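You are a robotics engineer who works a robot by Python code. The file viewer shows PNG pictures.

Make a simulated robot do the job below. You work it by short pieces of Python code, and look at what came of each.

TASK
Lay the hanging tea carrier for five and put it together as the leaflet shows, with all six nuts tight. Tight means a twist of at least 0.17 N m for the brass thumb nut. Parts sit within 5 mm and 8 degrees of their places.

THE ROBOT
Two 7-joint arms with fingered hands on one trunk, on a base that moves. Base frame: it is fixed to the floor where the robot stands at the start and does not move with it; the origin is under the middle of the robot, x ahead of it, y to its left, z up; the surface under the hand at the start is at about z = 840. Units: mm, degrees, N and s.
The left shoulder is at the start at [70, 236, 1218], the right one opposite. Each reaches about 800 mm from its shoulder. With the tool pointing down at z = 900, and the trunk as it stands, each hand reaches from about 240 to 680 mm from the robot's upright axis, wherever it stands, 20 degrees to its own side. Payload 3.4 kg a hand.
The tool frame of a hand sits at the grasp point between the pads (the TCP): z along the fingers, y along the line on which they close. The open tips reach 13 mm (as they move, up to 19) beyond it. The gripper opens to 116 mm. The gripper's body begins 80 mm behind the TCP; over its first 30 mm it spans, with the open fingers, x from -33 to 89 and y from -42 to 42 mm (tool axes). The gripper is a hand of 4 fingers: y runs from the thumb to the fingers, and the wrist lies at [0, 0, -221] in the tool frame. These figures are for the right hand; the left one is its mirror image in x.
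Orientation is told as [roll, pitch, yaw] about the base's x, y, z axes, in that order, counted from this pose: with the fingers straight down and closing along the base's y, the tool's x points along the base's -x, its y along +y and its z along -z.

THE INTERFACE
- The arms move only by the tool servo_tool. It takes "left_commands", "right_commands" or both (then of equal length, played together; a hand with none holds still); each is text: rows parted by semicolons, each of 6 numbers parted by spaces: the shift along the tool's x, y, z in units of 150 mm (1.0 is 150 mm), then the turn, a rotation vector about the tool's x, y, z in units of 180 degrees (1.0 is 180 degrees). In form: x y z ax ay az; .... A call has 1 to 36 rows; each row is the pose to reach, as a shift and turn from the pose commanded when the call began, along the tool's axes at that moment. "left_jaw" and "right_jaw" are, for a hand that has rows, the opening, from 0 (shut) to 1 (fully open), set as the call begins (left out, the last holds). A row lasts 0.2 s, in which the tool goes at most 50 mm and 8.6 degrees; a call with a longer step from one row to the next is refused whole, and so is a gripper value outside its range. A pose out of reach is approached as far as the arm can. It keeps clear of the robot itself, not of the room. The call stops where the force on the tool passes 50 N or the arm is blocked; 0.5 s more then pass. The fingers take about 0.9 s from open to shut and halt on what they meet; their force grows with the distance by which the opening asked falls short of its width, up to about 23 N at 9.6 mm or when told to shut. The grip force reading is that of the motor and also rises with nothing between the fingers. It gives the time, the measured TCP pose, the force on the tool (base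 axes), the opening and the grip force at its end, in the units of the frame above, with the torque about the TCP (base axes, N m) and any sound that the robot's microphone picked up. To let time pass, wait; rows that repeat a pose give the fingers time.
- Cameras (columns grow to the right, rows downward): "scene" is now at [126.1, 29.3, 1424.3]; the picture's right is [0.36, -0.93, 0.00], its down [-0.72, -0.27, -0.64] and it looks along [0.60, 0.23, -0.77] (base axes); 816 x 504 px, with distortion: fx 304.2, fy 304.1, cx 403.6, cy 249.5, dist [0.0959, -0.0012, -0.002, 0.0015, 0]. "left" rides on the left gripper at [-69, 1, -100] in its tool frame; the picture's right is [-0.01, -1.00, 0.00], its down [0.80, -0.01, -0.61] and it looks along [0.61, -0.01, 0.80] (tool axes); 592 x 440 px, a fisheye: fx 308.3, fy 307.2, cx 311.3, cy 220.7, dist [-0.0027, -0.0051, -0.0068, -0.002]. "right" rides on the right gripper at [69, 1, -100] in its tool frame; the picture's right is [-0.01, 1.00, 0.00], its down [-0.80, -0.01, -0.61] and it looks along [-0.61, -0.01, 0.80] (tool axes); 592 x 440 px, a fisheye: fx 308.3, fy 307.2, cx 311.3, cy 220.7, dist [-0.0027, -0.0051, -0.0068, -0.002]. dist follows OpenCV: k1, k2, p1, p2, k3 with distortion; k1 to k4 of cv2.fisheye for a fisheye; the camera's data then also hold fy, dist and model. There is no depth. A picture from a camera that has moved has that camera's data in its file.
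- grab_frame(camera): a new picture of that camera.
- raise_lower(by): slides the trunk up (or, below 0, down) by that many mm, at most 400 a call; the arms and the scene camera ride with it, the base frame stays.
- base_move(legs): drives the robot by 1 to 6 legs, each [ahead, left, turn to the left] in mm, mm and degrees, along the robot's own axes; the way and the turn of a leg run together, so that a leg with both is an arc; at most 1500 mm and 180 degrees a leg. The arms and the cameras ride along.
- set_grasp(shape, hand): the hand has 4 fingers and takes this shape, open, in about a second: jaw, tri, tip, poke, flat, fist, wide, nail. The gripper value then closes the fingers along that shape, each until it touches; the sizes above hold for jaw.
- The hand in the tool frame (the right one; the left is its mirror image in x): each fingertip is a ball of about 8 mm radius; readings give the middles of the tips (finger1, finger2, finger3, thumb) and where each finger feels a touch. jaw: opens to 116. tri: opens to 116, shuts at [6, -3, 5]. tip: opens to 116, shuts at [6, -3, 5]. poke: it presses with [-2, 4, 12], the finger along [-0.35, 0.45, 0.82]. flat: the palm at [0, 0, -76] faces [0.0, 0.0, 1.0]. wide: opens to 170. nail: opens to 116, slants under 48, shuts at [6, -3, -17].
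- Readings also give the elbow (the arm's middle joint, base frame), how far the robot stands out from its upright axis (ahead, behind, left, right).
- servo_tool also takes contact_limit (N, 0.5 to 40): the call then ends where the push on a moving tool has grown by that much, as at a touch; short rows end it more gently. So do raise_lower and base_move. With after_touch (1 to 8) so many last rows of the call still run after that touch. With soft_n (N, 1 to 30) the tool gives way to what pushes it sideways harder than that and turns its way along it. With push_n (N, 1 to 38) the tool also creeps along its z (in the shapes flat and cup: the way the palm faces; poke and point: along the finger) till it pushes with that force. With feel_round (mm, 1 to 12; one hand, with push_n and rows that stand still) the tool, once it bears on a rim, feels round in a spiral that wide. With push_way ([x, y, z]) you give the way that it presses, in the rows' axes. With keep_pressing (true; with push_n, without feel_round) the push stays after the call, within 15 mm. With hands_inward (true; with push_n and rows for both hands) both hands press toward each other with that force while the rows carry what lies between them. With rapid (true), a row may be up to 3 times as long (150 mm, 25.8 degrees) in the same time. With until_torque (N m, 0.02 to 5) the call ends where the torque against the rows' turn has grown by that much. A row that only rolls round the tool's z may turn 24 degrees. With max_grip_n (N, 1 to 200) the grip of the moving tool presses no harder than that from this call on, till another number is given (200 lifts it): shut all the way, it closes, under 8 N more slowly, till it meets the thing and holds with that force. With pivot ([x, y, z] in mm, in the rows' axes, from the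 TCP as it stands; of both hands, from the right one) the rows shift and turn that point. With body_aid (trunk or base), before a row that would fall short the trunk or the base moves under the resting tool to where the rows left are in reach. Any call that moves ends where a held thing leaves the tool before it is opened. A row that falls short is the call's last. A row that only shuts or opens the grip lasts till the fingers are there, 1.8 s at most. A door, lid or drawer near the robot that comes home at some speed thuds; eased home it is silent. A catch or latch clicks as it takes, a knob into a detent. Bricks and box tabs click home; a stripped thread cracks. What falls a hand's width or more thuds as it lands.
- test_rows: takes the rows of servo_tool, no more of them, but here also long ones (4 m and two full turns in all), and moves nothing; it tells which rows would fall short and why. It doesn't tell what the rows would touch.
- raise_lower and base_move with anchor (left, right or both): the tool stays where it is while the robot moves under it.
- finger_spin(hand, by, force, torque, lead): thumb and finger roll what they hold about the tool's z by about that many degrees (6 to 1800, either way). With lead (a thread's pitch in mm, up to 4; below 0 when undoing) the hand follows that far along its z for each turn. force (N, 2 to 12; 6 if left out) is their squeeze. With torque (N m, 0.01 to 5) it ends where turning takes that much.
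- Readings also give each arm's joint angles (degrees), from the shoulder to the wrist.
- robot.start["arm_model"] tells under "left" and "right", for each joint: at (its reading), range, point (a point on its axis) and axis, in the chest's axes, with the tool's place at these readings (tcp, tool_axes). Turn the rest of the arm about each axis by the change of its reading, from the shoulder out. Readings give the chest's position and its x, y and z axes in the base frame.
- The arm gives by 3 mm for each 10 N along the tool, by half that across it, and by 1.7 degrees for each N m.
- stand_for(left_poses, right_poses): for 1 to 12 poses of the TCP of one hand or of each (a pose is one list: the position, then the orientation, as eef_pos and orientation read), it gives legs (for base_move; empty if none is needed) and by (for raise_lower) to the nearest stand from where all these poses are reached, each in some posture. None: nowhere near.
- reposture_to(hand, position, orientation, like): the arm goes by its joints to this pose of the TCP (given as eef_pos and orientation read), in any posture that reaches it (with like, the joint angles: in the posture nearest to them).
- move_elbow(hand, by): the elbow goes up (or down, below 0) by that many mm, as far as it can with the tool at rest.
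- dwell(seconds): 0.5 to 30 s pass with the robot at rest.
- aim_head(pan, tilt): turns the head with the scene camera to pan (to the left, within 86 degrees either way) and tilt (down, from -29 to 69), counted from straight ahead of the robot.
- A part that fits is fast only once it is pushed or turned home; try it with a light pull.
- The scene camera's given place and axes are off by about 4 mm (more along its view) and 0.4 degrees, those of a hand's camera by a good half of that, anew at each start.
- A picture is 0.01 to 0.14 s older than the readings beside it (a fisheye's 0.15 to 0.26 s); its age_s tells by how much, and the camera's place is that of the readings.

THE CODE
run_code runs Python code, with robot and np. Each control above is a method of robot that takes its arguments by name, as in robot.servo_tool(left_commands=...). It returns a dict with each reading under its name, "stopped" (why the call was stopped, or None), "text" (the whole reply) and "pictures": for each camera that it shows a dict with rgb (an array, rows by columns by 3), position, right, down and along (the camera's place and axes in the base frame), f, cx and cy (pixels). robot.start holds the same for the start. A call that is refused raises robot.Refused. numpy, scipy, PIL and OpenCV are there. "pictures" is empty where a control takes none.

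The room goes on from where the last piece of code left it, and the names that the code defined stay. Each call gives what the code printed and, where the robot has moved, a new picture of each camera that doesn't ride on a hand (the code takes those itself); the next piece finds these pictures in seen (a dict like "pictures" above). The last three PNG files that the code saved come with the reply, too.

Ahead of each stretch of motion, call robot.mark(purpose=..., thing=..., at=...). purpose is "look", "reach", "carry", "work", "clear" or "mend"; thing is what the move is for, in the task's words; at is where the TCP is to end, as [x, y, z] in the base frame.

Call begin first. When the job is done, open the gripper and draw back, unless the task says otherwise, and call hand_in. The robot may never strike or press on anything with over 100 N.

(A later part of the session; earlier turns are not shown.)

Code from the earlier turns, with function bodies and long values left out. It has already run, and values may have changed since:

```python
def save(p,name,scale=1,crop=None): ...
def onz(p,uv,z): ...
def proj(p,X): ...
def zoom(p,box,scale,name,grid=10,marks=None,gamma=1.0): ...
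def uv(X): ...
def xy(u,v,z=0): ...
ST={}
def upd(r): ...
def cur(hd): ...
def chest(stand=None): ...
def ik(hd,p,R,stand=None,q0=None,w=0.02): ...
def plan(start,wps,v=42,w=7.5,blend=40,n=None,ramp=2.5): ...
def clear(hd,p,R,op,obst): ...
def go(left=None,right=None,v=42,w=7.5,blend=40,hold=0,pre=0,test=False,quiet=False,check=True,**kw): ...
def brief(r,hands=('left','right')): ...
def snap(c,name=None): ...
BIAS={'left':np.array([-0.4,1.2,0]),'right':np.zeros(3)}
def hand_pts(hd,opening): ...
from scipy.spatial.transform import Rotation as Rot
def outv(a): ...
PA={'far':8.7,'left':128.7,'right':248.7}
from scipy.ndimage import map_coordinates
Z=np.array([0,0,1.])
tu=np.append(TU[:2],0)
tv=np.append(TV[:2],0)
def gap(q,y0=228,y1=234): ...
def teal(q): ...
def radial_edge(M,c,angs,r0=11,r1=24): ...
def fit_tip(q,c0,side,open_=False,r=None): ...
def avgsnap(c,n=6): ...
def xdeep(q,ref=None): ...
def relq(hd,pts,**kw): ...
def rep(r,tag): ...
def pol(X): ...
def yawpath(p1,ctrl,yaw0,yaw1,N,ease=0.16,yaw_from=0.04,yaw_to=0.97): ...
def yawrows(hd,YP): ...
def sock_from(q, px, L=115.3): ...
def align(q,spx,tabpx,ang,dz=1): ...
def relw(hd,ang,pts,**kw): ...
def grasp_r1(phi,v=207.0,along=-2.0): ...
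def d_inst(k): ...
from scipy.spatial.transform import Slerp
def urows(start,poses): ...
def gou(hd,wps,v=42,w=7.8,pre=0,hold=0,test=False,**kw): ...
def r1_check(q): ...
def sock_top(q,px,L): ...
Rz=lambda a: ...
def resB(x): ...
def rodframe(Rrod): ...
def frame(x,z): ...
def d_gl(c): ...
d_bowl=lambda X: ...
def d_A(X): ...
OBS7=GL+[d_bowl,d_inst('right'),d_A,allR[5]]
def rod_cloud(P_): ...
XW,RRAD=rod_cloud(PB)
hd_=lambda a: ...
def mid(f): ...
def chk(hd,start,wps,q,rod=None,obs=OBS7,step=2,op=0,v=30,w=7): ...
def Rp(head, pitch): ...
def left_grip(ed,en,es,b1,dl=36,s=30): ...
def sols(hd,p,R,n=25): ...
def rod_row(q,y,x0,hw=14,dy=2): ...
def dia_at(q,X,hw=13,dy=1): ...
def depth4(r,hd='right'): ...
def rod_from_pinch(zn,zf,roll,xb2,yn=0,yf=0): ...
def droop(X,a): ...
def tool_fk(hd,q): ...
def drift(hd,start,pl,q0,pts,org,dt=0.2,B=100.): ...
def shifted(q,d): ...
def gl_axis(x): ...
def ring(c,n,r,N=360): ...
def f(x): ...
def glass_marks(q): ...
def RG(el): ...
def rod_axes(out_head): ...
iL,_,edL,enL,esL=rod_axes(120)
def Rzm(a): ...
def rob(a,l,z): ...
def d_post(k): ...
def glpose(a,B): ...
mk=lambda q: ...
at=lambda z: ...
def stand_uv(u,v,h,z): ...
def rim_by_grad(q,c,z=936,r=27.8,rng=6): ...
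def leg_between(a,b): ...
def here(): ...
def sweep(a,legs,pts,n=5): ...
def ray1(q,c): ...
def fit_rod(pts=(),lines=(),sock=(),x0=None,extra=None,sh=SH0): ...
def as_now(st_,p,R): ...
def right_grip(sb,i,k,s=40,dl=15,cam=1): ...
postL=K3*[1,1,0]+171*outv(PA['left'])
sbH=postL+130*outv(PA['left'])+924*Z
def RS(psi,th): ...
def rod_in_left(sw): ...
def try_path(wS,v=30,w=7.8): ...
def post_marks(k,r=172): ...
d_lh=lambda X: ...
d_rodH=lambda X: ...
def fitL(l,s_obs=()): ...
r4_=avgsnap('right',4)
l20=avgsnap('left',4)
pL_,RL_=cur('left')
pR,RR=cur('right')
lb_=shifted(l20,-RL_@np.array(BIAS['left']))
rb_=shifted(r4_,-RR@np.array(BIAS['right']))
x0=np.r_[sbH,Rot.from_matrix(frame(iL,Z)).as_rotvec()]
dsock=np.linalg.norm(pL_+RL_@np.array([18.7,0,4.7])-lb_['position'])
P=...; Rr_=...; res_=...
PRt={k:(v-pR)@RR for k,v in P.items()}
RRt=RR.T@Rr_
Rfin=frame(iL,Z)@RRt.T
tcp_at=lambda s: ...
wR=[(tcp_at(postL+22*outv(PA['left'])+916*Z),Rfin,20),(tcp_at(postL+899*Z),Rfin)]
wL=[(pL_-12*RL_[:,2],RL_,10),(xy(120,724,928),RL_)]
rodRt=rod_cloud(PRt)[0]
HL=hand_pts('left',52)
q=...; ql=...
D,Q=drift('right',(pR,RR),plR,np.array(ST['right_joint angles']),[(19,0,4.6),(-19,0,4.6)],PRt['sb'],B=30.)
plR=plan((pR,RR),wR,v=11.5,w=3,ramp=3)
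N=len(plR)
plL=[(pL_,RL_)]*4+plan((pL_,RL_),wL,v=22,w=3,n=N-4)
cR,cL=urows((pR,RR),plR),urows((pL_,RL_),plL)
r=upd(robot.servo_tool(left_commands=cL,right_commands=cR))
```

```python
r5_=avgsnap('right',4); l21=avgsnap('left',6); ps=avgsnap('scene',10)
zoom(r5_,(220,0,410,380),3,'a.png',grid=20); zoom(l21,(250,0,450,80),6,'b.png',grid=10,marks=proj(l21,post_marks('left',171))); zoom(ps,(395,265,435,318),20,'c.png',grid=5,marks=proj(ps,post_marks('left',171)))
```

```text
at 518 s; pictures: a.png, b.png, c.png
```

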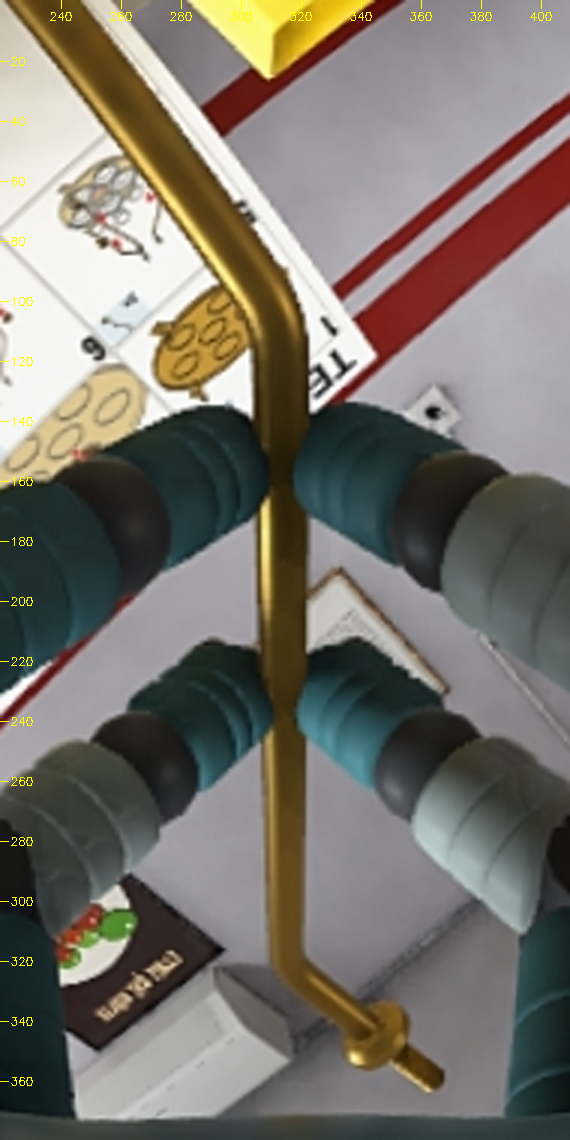

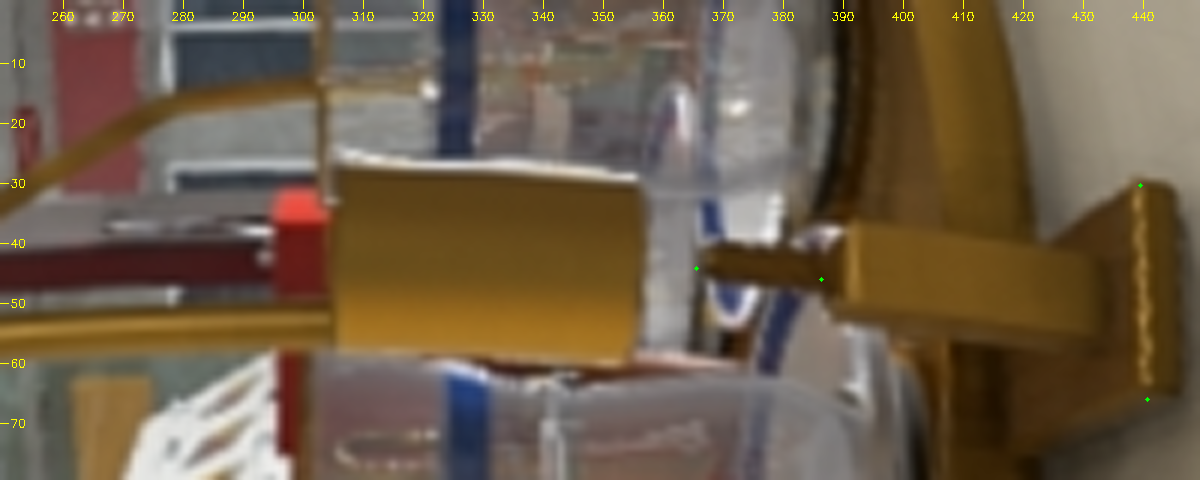

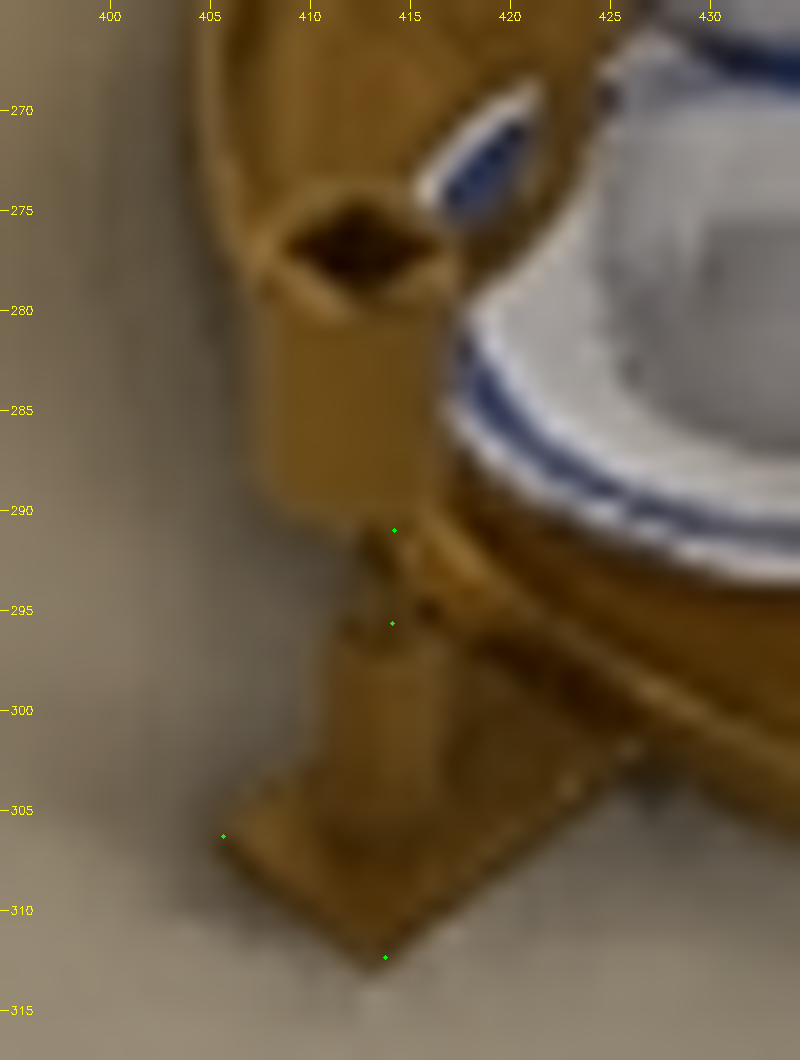

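```python
def lat(q,px,ref):
    """sideways offset (to the left of the view) and height of a pixel's ray at the horizontal distance of ref"""
    o=np.array(q['position']); d=ray1(q,px); f=(ref-o)[:2]; D=np.linalg.norm(f); f/=D; n=np.array([-f[1],f[0]]); X=o+d*D/(d[:2]@f)
    return float((X-ref)[:2]@n),float(X[2]),n
def edge(q,p0,p1,ch=None,n=60):
    a=np.asarray(q['rgb'],float); t=np.linspace(0,1,n); X=np.array(p0)[None]*(1-t[:,None])+np.array(p1)[None]*t[:,None]
    return X,np.stack([map_coordinates(a[...,c],[X[:,1],X[:,0]],order=1) for c in range(3)],1)
for nm,q,L in (('left',l21,[(307,41.0),(330,42.4),(355,44.7),(368,43.1),(380,44.0),(392,44.8),(428,49.3)]),('scene',ps,[(412.4,277),(412.1,286),(413.5,300),(413.3,313.2),(405.3,306.5)])):
    for px in L: print(nm,px,np.round(lat(q,px,postL)[:2],2))
print([np.round(lat(ps,proj(ps,m)[0],postL)[:2],2) for m in post_marks('left',171)])
for y in (282,284,286,288,298,300,302):
    X,V=edge(ps,(403,y),(421,y),n=19); print(y,np.round(V[:,0]-V[:,2]).astype(int).tolist())
for x in (312,330,350,372,378,400,412):
    X,V=edge(l21,(x,20),(x,66),n=47); print(x,np.round(V[:,0]-V[:,2]).astype(int).tolist())
```

```text
left (307, 41.0) [ -0.7 930. ]
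left (330, 42.4) [  0.  915.2]
left (355, 44.7) [  0.8 899. ]
left (368, 43.1) [ -1.  890.4]
left (380, 44.0) [ -1.1 882.4]
left (392, 44.8) [ -1.4 874.3]
left (428, 49.3) [ -1.5 848.7]
scene (412.4, 277) [  4.7 932.1]
scene (412.1, 286) [  4.9 906.5]
scene (413.5, 300) [  1.1 864.5]
scene (413.3, 313.2) [  0.8 822. ]
scene (405.3, 306.5) [ 19.3 843. ]
[array([  0., 892.]), array([ -0., 878.]), array([ 18.4, 843.6]), array([ -0.3, 824.8])]
282 [30, 28, 27, 32, 46, 64, 78, 83, 83, 82, 79, 78, 73, 56, 25, -4, -9, 0, 6]
284 [29, 28, 28, 33, 46, 65, 79, 84, 84, 83, 81, 80, 73, 55, 18, -19, -31, -19, -3]
286 [29, 29, 28, 33, 48, 66, 79, 84, 85, 83, 82, 79, 75, 61, 36, 4, -19, -28, -24]
288 [31, 29, 29, 32, 45, 62, 77, 82, 83, 83, 82, 80, 77, 69, 58, 42, 26, 8, -9]
298 [31, 30, 29, 27, 26, 26, 29, 41, 56, 67, 71, 71, 71, 66, 61, 58, 54, 51, 42]
300 [30, 29, 28, 27, 26, 25, 29, 41, 57, 68, 74, 75, 73, 68, 62, 58, 57, 57, 55]
302 [29, 28, 27, 25, 26, 29, 34, 46, 59, 68, 71, 72, 71, 65, 59, 57, 57, 58, 59]
312 [6, 6, 3, 2, 1, 4, 13, 29, 46, 57, 64, 67, 67, 68, 69, 71, 73, 74, 76, 78, 78, 78, 77, 77, 78, 80, 84, 89, 96, 104, 111, 118, 123, 127, 129, 128, 122, 103, 70, 36, 14, 8, 11, 14, 18, 20, 22]
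330 [13, 12, 10, 9, 8, 4, 4, 11, 28, 48, 60, 64, 66, 67, 68, 69, 71, 74, 75, 76, 76, 77, 78, 78, 79, 81, 84, 88, 95, 102, 109, 115, 120, 124, 127, 128, 126, 118, 101, 75, 42, 11, -17, -41, -59, -65, -63]
350 [4, 1, -1, 1, 2, 2, 1, 3, 11, 25, 41, 56, 64, 67, 68, 69, 69, 71, 72, 74, 76, 77, 78, 79, 79, 81, 83, 86, 91, 97, 104, 111, 117, 122, 126, 129, 129, 126, 118, 101, 80, 63, 48, 29, 13, 4, 5]
372 [14, 9, 8, 8, 7, 6, 6, 4, 2, 1, 1, 0, 1, 1, 2, 1, 1, 1, 2, 9, 24, 41, 52, 57, 56, 49, 31, 3, -24, -39, -38, -27, -8, 10, 24, 32, 38, 41, 42, 39, 32, 23, 13, 6, 3, 3, 6]
378 [5, 4, 4, 5, 5, 5, 4, 3, 3, 3, 3, 5, 4, 3, 2, 2, 0, 0, 1, 7, 18, 33, 48, 57, 59, 57, 50, 34, 16, 2, -7, -11, -16, -19, -22, -24, -25, -22, -19, -18, -14, -10, -6, -3, -1, -2, -2]
400 [56, 55, 57, 57, 57, 58, 58, 58, 59, 60, 60, 63, 63, 63, 63, 64, 67, 73, 81, 87, 88, 89, 90, 90, 90, 90, 90, 89, 88, 89, 87, 81, 72, 65, 61, 59, 59, 65, 72, 69, 54, 34, 19, 11, 8, 7, 7]
412 [76, 76, 77, 77, 77, 76, 75, 75, 74, 74, 73, 73, 74, 74, 74, 73, 73, 71, 74, 78, 84, 87, 88, 89, 89, 87, 88, 89, 88, 88, 89, 86, 81, 73, 66, 59, 53, 48, 44, 43, 44, 45, 46, 46, 46, 44, 44]
at 518 s; pictures: none, as the robot has not moved
```

```python
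pR,RR=cur('right'); XN=pR+rodRt@RR.T
zoom(l21,(60,0,380,140),4,'a.png',grid=20,marks=proj(l21,XN)); zoom(l21,(295,15,400,70),12,'b.png',grid=5); zoom(ps,(400,140,480,300),7,'c.png',grid=10,marks=proj(ps,XN))
```

```text
at 518 s; pictures: a.png, b.png, c.png
```

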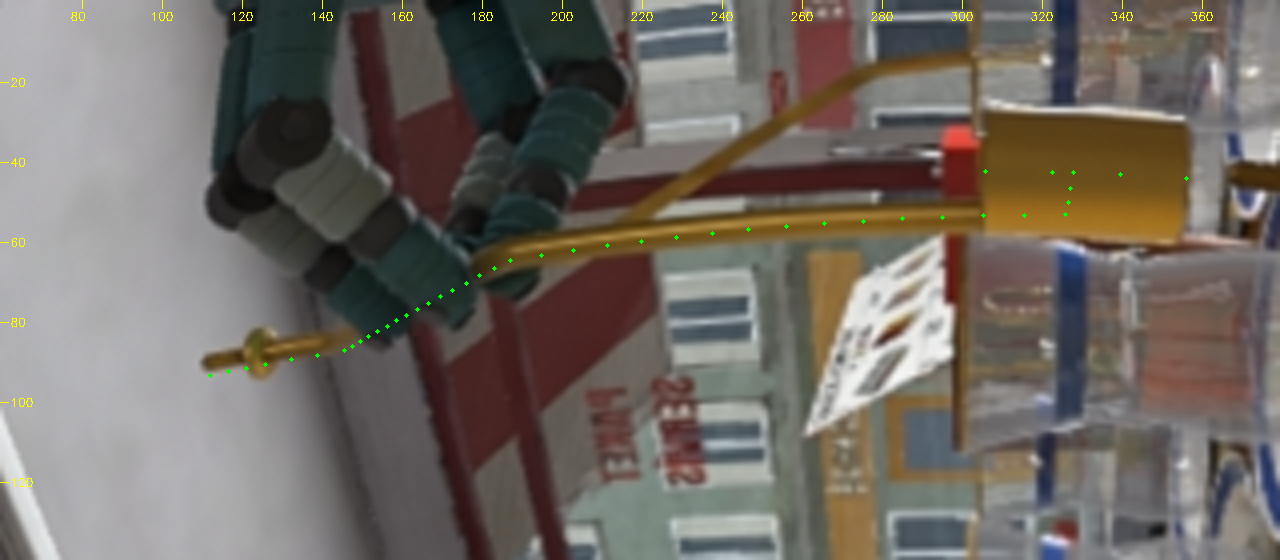

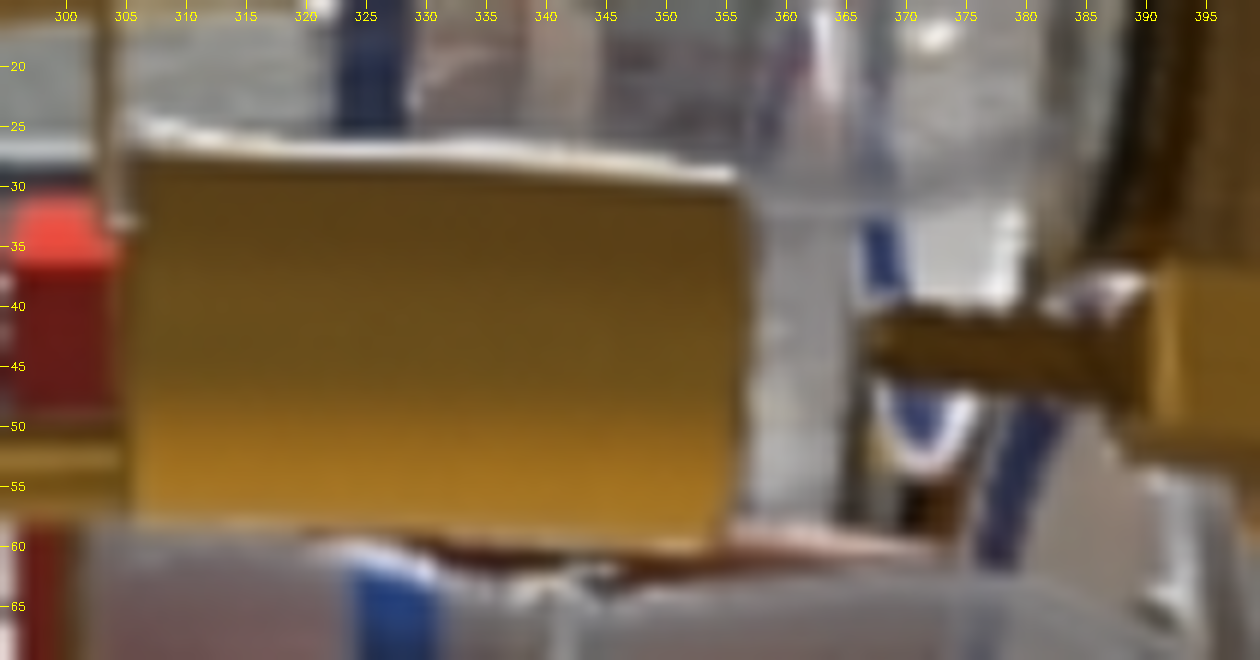

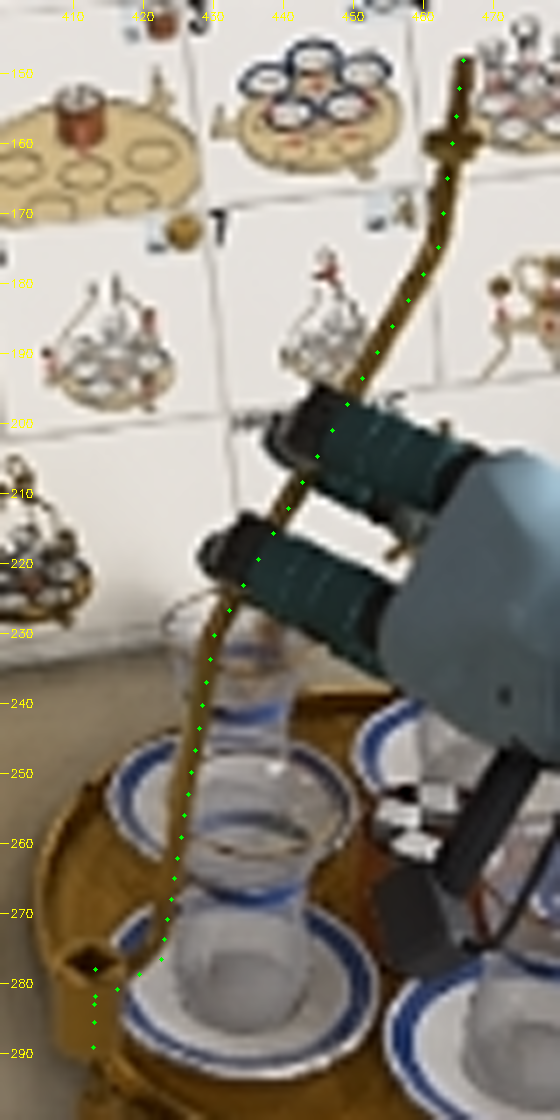

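```python
def rod_centre_row(q,x,y0,hw=9):
    X,V=edge(q,(x,y0-hw),(x,y0+hw),n=4*2*hw+1); s=V[:,0]-V[:,2]; base=max(s[:6].mean(),s[-6:].mean()); w=np.clip(s-base,0,0.5*(s.max()-base)); return float((w*X[:,1]).sum()/w.sum())
ll=[(x,rod_centre_row(l21,x,y0,7)) for x,y0 in((285,54),(262,55),(245,56),(228,58),(215,59.5),(135,86.5),(115,89.5))]; print(np.round(ll,2))
nl=lat(l21,(380,44),postL)[2]; ns=lat(ps,(413.5,300),postL)[2]
lA=shifted(l21,np.r_[1.2*nl,1.5]); sA=shifted(ps,np.r_[-1.0*ns,1.0]); rb_=shifted(r5_,-RR@np.array(BIAS['right']))
x0=np.r_[postL+899*Z,Rot.from_matrix(frame(iL,Z)).as_rotvec()]
xR_,P,Rr_,res_=fit_rod(pts=[(lA,'sb',(355.7,44.5),0.3),(lA,'st',(306,41.6),0.4),(lA,'col',(124.5,87.6),1),(lA,'tip',(110.3,90.2),1),(sA,'st',(412.4,277),0.6),(sA,'col',(464,160),1.5),(sA,'tip',(465.8,147.7),1.5)],
  lines=[(lA,('f1','b1'),c_,0.5) for c_ in ll[:5]]+[(sA,('sb','st'),(412.1,285),0.4),(sA,('f1','b1'),(426.3,250),1),(sA,('f1','b1'),(424.3,264),1)],x0=x0)
print(np.round(res_,1)); d=P['sb']-postL; print('sb off: out %.2f tan %.2f z %.1f'%(d@outv(PA['left']),d@outv(PA['left']+90),d[2]),'tilt out,tan',np.degrees([Rr_[:,2]@outv(PA['left']),Rr_[:,2]@outv(PA['left']+90)]).round(2),'heading',np.degrees(np.arctan2(Rr_[:,0]@tv,Rr_[:,0]@tu)))
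print({k:np.round((v-pR)@RR,1).tolist() for k,v in P.items()})
print(np.round(uv(onz(lA,(440,30.3),845)),1),np.round(uv(onz(lA,(440.3,64.8),845)),1),[np.round(uv(m),1) for m in post_marks('left',171)[2:]])
```

```text
[[285.   54.2]
 [262.   55.4]
 [245.   56.4]
 [228.   57.8]
 [215.   59.2]
 [135.   85.9]
 [115.   89.7]]
[ 0.7  0.3 -0.1  0.9  0.4  0.7  0.5  0.4  0.2  0.6  0.  -0.3 -1.  -0.2 -1.1  0.1 -0.2  0.5 -0.  -0.1 -0.  -0.5 -0.7 -0.5 -0.3 -0.4 -0.5  0.2  1.1]
sb off: out 2.56 tan -2.89 z 900.4 tilt out,tan [0.3 1.2] heading -59.62738455738321
{'sb': [162.6, -52.2, 18.2], 'st': [139.3, -31.1, 12.3], 'f0': [149.5, -40.3, 14.9], 'f1': [129.2, -61.2, 20.4], 'b1': [36.8, 2.0, 2.6], 'b2': [-87.4, 1.0, 1.9], 'col': [-108.6, 20.3, -3.4], 'tip': [-124.5, 34.7, -7.4]}
[ 66.  611.3 845. ] [ 88.  622.6 845. ] [array([ 86.3, 626.9, 845. ]), array([ 64.5, 614. , 845. ])]
at 518 s; pictures: none, as the robot has not moved
```

```python
PRt={k:(v-pR)@RR for k,v in P.items()}; RRt=RR.T@Rr_
Rfin=frame(iL,Z)@RRt.T; tcp_at=lambda s:s-Rfin@PRt['sb']
sl_=Slerp([0,1],Rot.from_matrix([RR,Rfin])); s0=P['sb']
def pose_s(s,f): R=sl_(f).as_matrix(); return s-R@PRt['sb'],R
pl=[pose_s(s0*0.6+0.4*(postL+899.5*Z),0.4),pose_s(postL+898.5*Z,1),pose_s(postL+896*Z,1),pose_s(postL+892*Z,1),pose_s(postL+888*Z,1),pose_s(postL+884.5*Z,1),pose_s(postL+882*Z,1)]
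r=upd(robot.servo_tool(right_commands=urows((pR,RR),pl),contact_limit=2)); brief(r,['right']); print(r['stopped'],depth4(r))
```

```text
right pos [366.5, 602.9, 1039.3] rpy [74.6, -46.6, -50.9] F [0.3, 0.5, -0.2] T [-0.02, -0.03, -0.03] w 3.5 gf 18.9 q [65, 58, -68, 107, 23, -25, 8]
  t 519.6 chest z 1129.4 ['right_touch: [[18.3, 3.5, 4.2], [-19.0, 4.3, 2.9], [-18.6, -3.0, 3.0], [18.8, -4.1, 4.4]]']
None [0.51, 2.98]
at 520 s; pictures: scene
```

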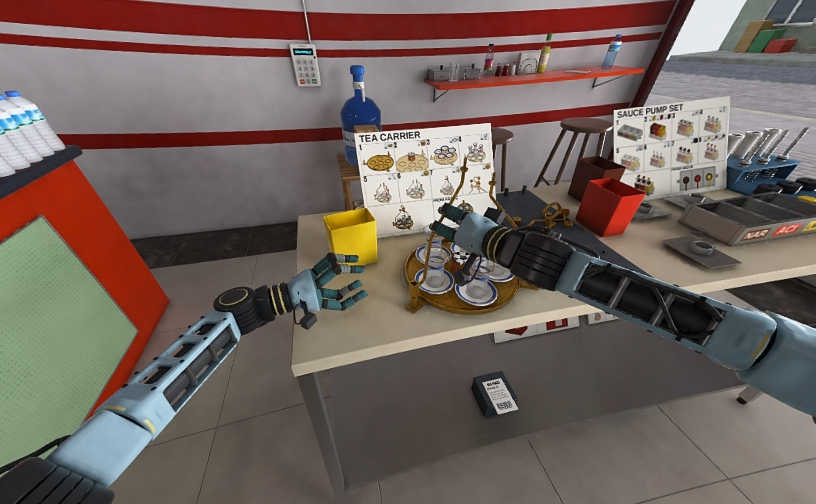

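```python
r6_=avgsnap('right',3); l22=avgsnap('left',8); ps=avgsnap('scene',12)
zoom(r6_,(260,80,390,380),3,'a.png',grid=20); zoom(l22,(320,15,450,75),10,'b.png',grid=5); zoom(ps,(398,272,430,316),24,'c.png',grid=5)
```

```text
at 520 s; pictures: a.png, b.png, c.png
```

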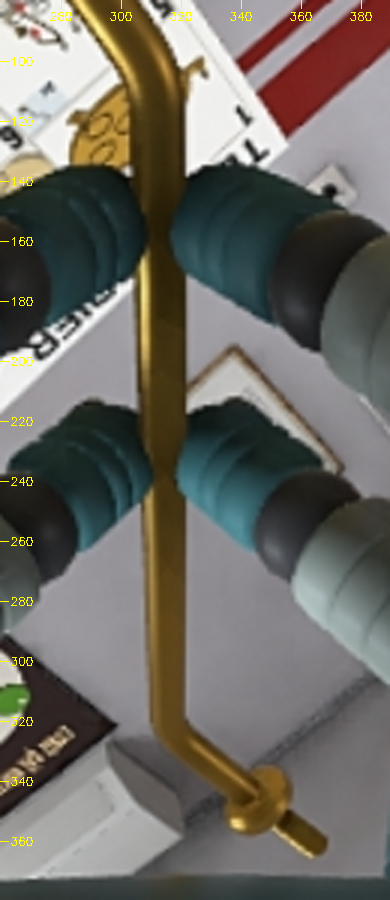

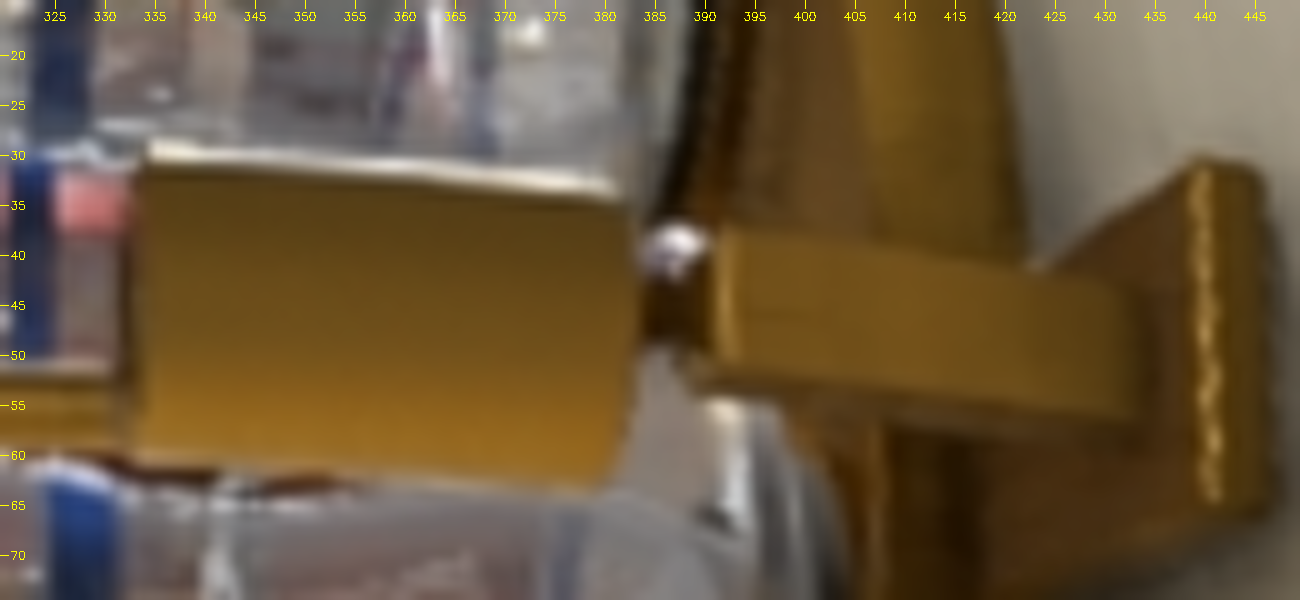

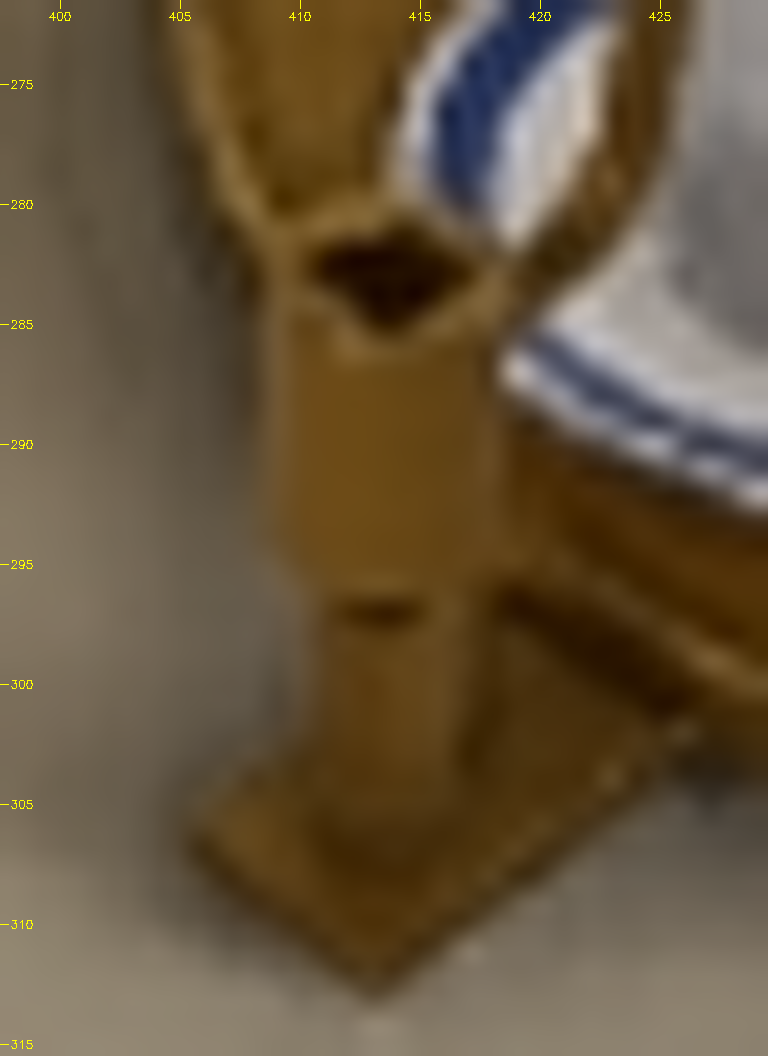

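```python
pR,RR=cur('right')
def relu(hd,pts,**kw):
    p,R=cur(hd); return relq(hd,[tuple(R.T@(a*tu+b*tv+c*Z)) for a,b,c in pts],**kw)
r=relu('right',[(-2,0.5,0),(-3.6,0.7,-1.2),(-3.8,0.6,-3.5),(-3.8,0.6,-6),(-3.8,0.6,-8.5)]); brief(r,['right']); print(r['stopped'],depth4(r))
```

```text
right pos [361.6, 604.1, 1029.7] rpy [74.6, -46.7, -51.0] F [0.5, -0.2, 0.1] T [-0.03, 0.0, -0.04] w 3.4 gf 18.1 q [64, 59, -69, 108, 19, -25, 12]
  t 521.1 chest z 1127.6 ['right_touch: [[18.5, 3.0, 3.8], [-19.5, 3.6, 2.1], [-18.2, -3.1, 3.3], [18.7, -3.5, 4.0]]']
None [1.15, 3.17]
at 521 s; pictures: scene
```

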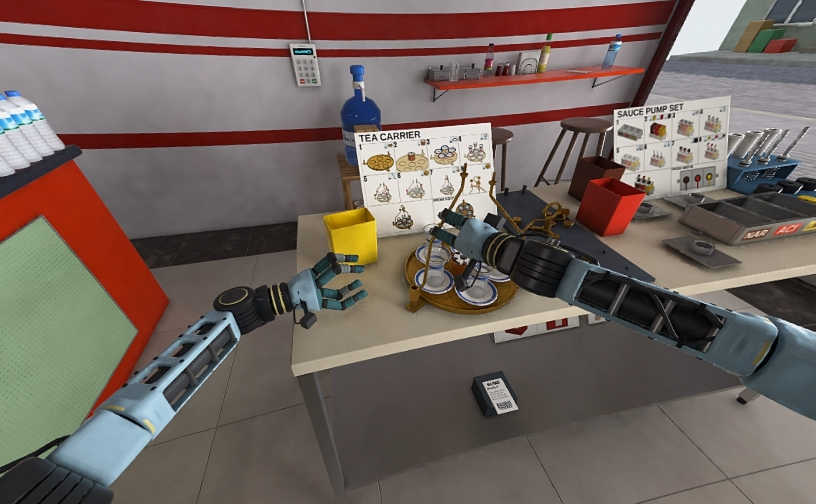

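```python
r7_=avgsnap('right',3); l23=avgsnap('left',8); ps=avgsnap('scene',12)
zoom(r7_,(260,80,390,380),3,'a.png',grid=20); zoom(l23,(320,15,450,75),10,'b.png',grid=5); zoom(ps,(398,272,430,316),24,'c.png',grid=5)
```

```text
at 521 s; pictures: a.png, b.png, c.png
```

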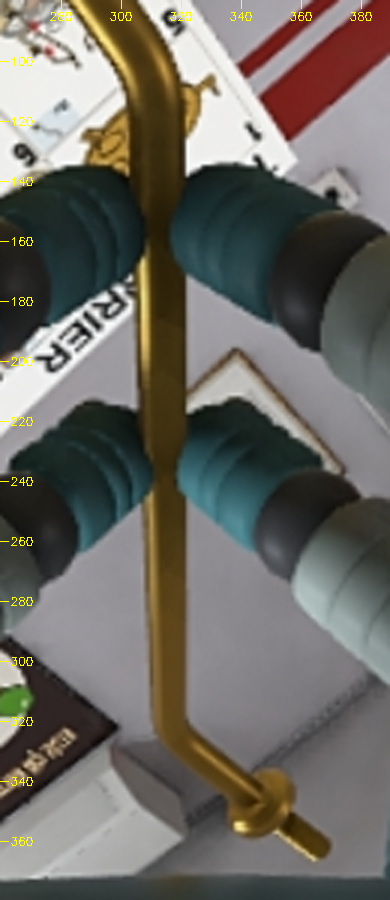

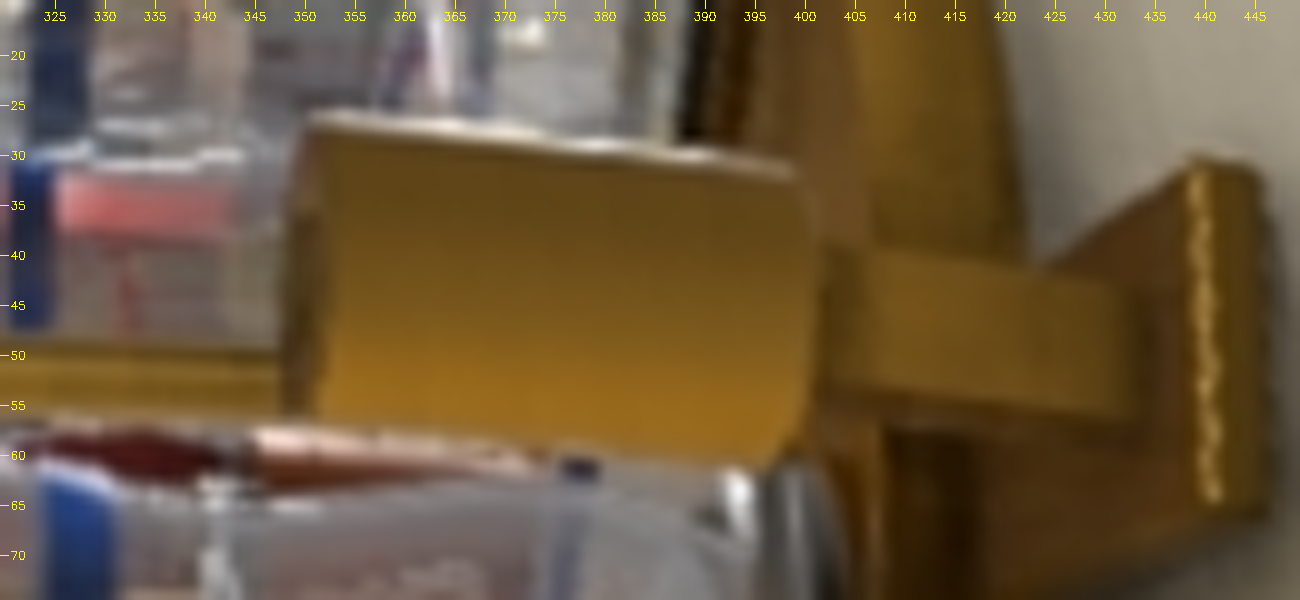

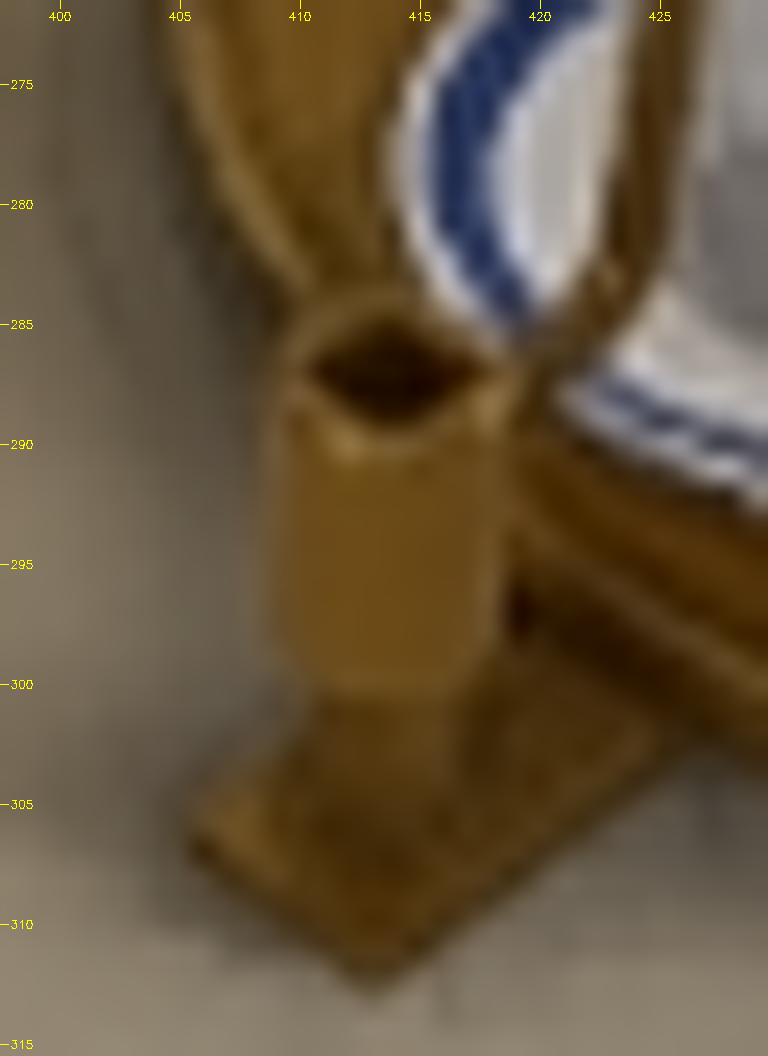

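```python
r=relu('right',[(0,0,-z) for z in (4,9,14,19,23,25.5,27)],contact_limit=2.5); brief(r,['right']); print(r['stopped'],depth4(r))
```

```text
right pos [362.0, 603.8, 1004.2] rpy [74.6, -46.7, -51.0] F [1.6, -0.9, 1.2] T [-0.07, -0.05, -0.01] w 3.8 gf 18.0 q [59, 57, -67, 107, 13, -23, 14]
  t 523.3 chest z 1127.6 ['right_touch: [[19.0, 2.7, 3.8], [-19.0, 3.7, 3.0], [-17.9, -3.6, 2.8], [18.6, -4.5, 4.2]]', "stopped in row 7 (right hand): the force on the tool changed by as much as was asked; the commanded pose now lies on the row's line, as far along as the tool got"]
stopped in row 7 (right hand): the force on the tool changed by as much as was asked; the commanded pose now lies on the row's line, as far along as the tool got [1.0, 2.91]
at 523 s; pictures: scene
```

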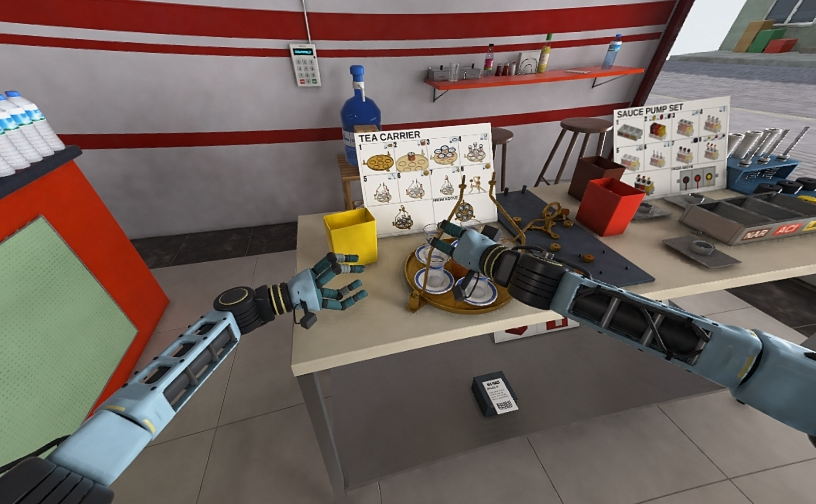

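```python
r7_=avgsnap('right',3); l24=avgsnap('left',8); ps=avgsnap('scene',8)
zoom(r7_,(260,80,390,380),3,'a.png',grid=20); zoom(l24,(320,15,450,75),10,'b.png',grid=5); zoom(ps,(398,272,430,316),24,'c.png',grid=5)
```

```text
at 523 s; pictures: a.png, b.png, c.png
```

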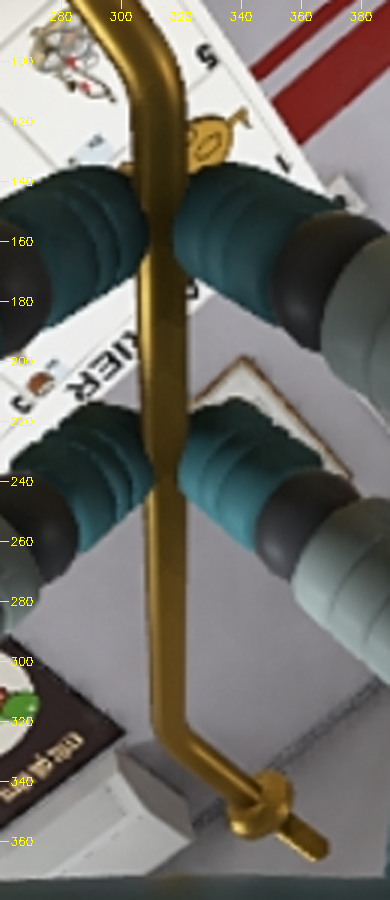

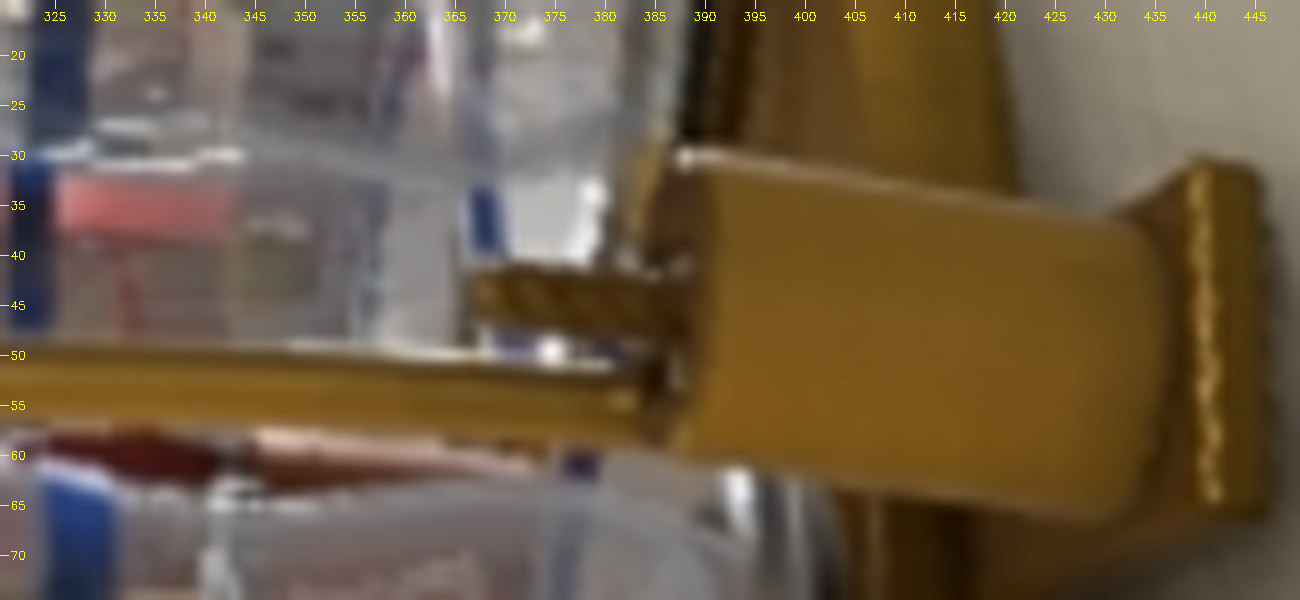

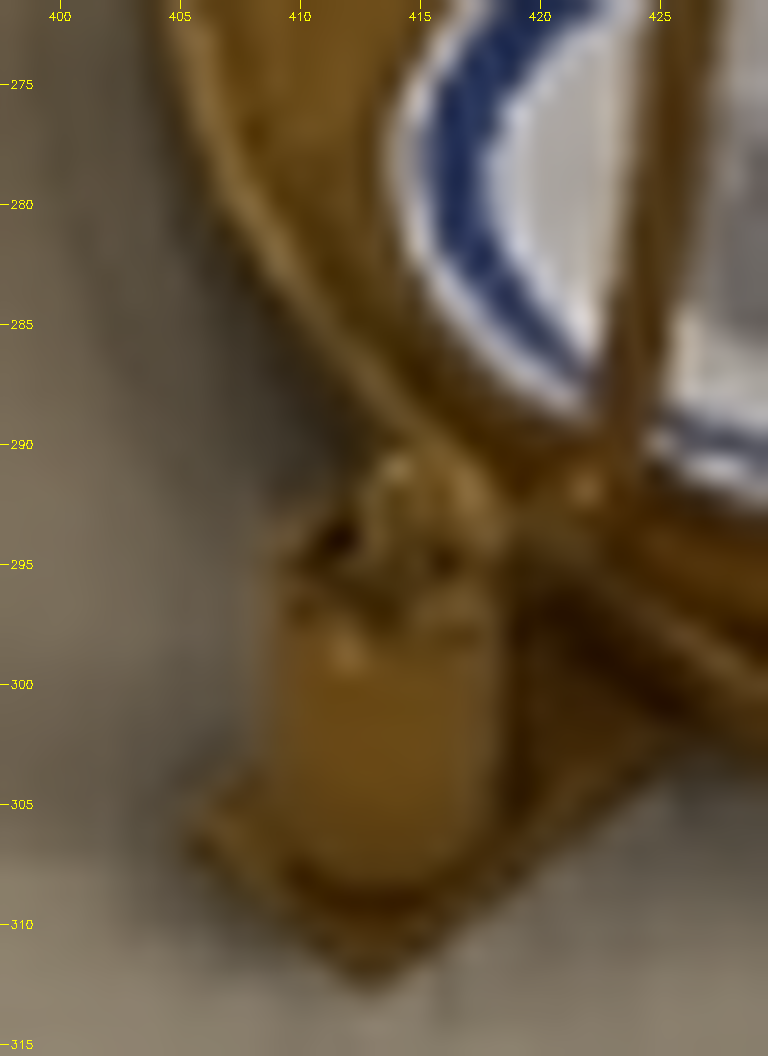

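```python
S2=(-280,420,10,1200)
pR,RR=cur('right'); pL_,RL_=cur('left')
OB2=OBS7[:6]+[d_inst('right'),d_inst('left')]
print('open clearance',np.round(clear('right',pR,RR,22,OB2)))
Rcr=frame(hd_(90),-Z); pcr=xy(281,145,1035)
a_,Ra_=as_now(S2,pcr,Rcr); print(np.round(uv(a_)))
sl_=Slerp([0,1],Rot.from_matrix([RR,Ra_]))
wR=[(pR-50*RR[:,2],RR,15),(xy(10,490,1020),sl_(0.3).as_matrix(),40),(a_,Ra_)]
q=chk('right',(pR,RR),wR,np.array(ST['right_joint angles']),op=22,v=42,w=7.8,step=2,obs=OB2)
pLp=rob(450,260,1050)
go(left=[(pLp,RL_)],right=wR,w=7.8,test=True)
legs=[leg_between(here(),S2[:3])]; print(legs)
c0,R0_=chest(); sweep(here(),legs,[(R0_.T@(a_-c0))[:2],(450,260),(360,470)],n=4)
```

```text
open clearance [ 28. 100. 141. 103.  32.  93.  88.   3.]
[-60. 350. 963.]
rows 18
[  81.  535. 1010.] [ 57.  63. -66. 114.  12. -24.  16.] 0.0  hand 27 fa-top 285
[  45.  515. 1016.] [ 59.  70. -65. 124.  23. -37.  19.] 0.0  hand 58 fa-top 315
[  19.  494. 1017.] [ 63.  72. -63. 128.  38. -52.  21.] 0.0  hand 68 fa-top 329
[   1.  470. 1011.] [ 67.  72. -61. 127.  50. -66.  24.] 0.0  hand 77 fa-top 327
[ -13.  444. 1001.] [ 70.  70. -59. 122.  60. -77.  27.] 0.0  hand 79 fa-top 311
[-27. 417. 990.] [ 72.  67. -59. 115.  68. -87.  30.] 0.0  hand 79 fa-top 289
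[-41. 389. 979.] [ 73.  65. -59. 105.  75. -96.  32.] 0.0  hand 90 fa-top 264
[-55. 361. 967.] [  75.   62.  -59.   93.   80. -104.   34.] 0.0  hand 109 fa-top 242
[-60. 350. 963.] [  75.   61.  -60.   88.   82. -107.   34.] 0.0  hand 107 fa-top 235
[-60. 350. 963.] [  75.   61.  -60.   88.   82. -107.   34.] 0.0  hand 107 fa-top 235
18 rows: every row is in reach
left fingertips at the last pose, as now bent (base frame): [[130.0, 1005.0, 1084.0], [166.0, 1017.0, 1084.0], [166.0, 1017.0, 1015.0], [130.0, 1005.0, 1016.0]]
right fingertips at the last pose, as now bent (base frame): [[230.0, 402.0, 960.0], [225.0, 364.0, 960.0], [208.0, 366.0, 960.0], [213.0, 403.0, 960.0]]
[[229.14442360862876, -362.16084684943235, 16.7]]
[-469.  679.   -3.] [[13.0, 285.0], [-8.0, 919.0], [-88.0, 1133.0]]
[-412.  588.    2.] [[97.0, 230.0], [30.0, 861.0], [-66.0, 1069.0]]
[-349.  502.    6.] [[185.0, 181.0], [72.0, 806.0], [-39.0, 1006.0]]
[-280.  420.   10.] [[276.0, 139.0], [118.0, 754.0], [-7.0, 945.0]]
at 523 s; pictures: scene
```

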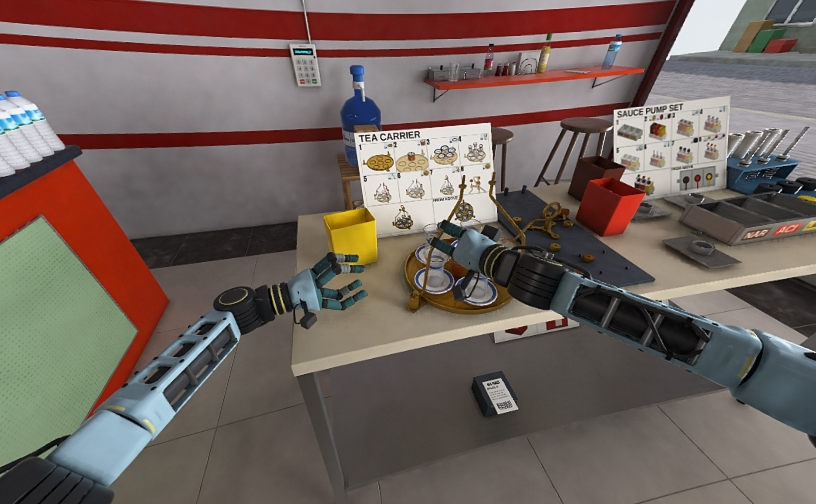

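```python
robot.mark(purpose='clear',thing='rod on the left post',at=[float(x) for x in a_])
r=relq('right',[(0,0,0)]*2,right_jaw=22/116); print(r['right_grip_width'],r.get('right_touch'))
l25=snap('left')
r=go(left=[(pLp,RL_)],right=wR,w=7.8)
ps=avgsnap('scene',4); zoom(ps,(395,160,550,325),6,'s.png',grid=20); zoom(l25,(320,15,450,75),8,'b.png',grid=5)
```

```text
22.7 None
left pos [147.4, 1017.5, 1050.6] rpy [90.3, -0.2, -161.9] F [0.4, 0.6, 0.8] T [0.01, 0.01, 0.01] w 51.8 gf 0.0 q [-2, 54, 15, 103, 141, -72, -72]
right pos [217.3, 385.0, 963.7] rpy [0.2, -0.1, -98.6] F [-0.4, -0.9, 0.3] T [-0.01, -0.01, -0.02] w 22.7 gf 0.1 q [74, 62, -58, 89, 82, -107, 34]
  t 529.1 chest z 1128.3 []
at 529 s; pictures: scene, s.png, b.png
```

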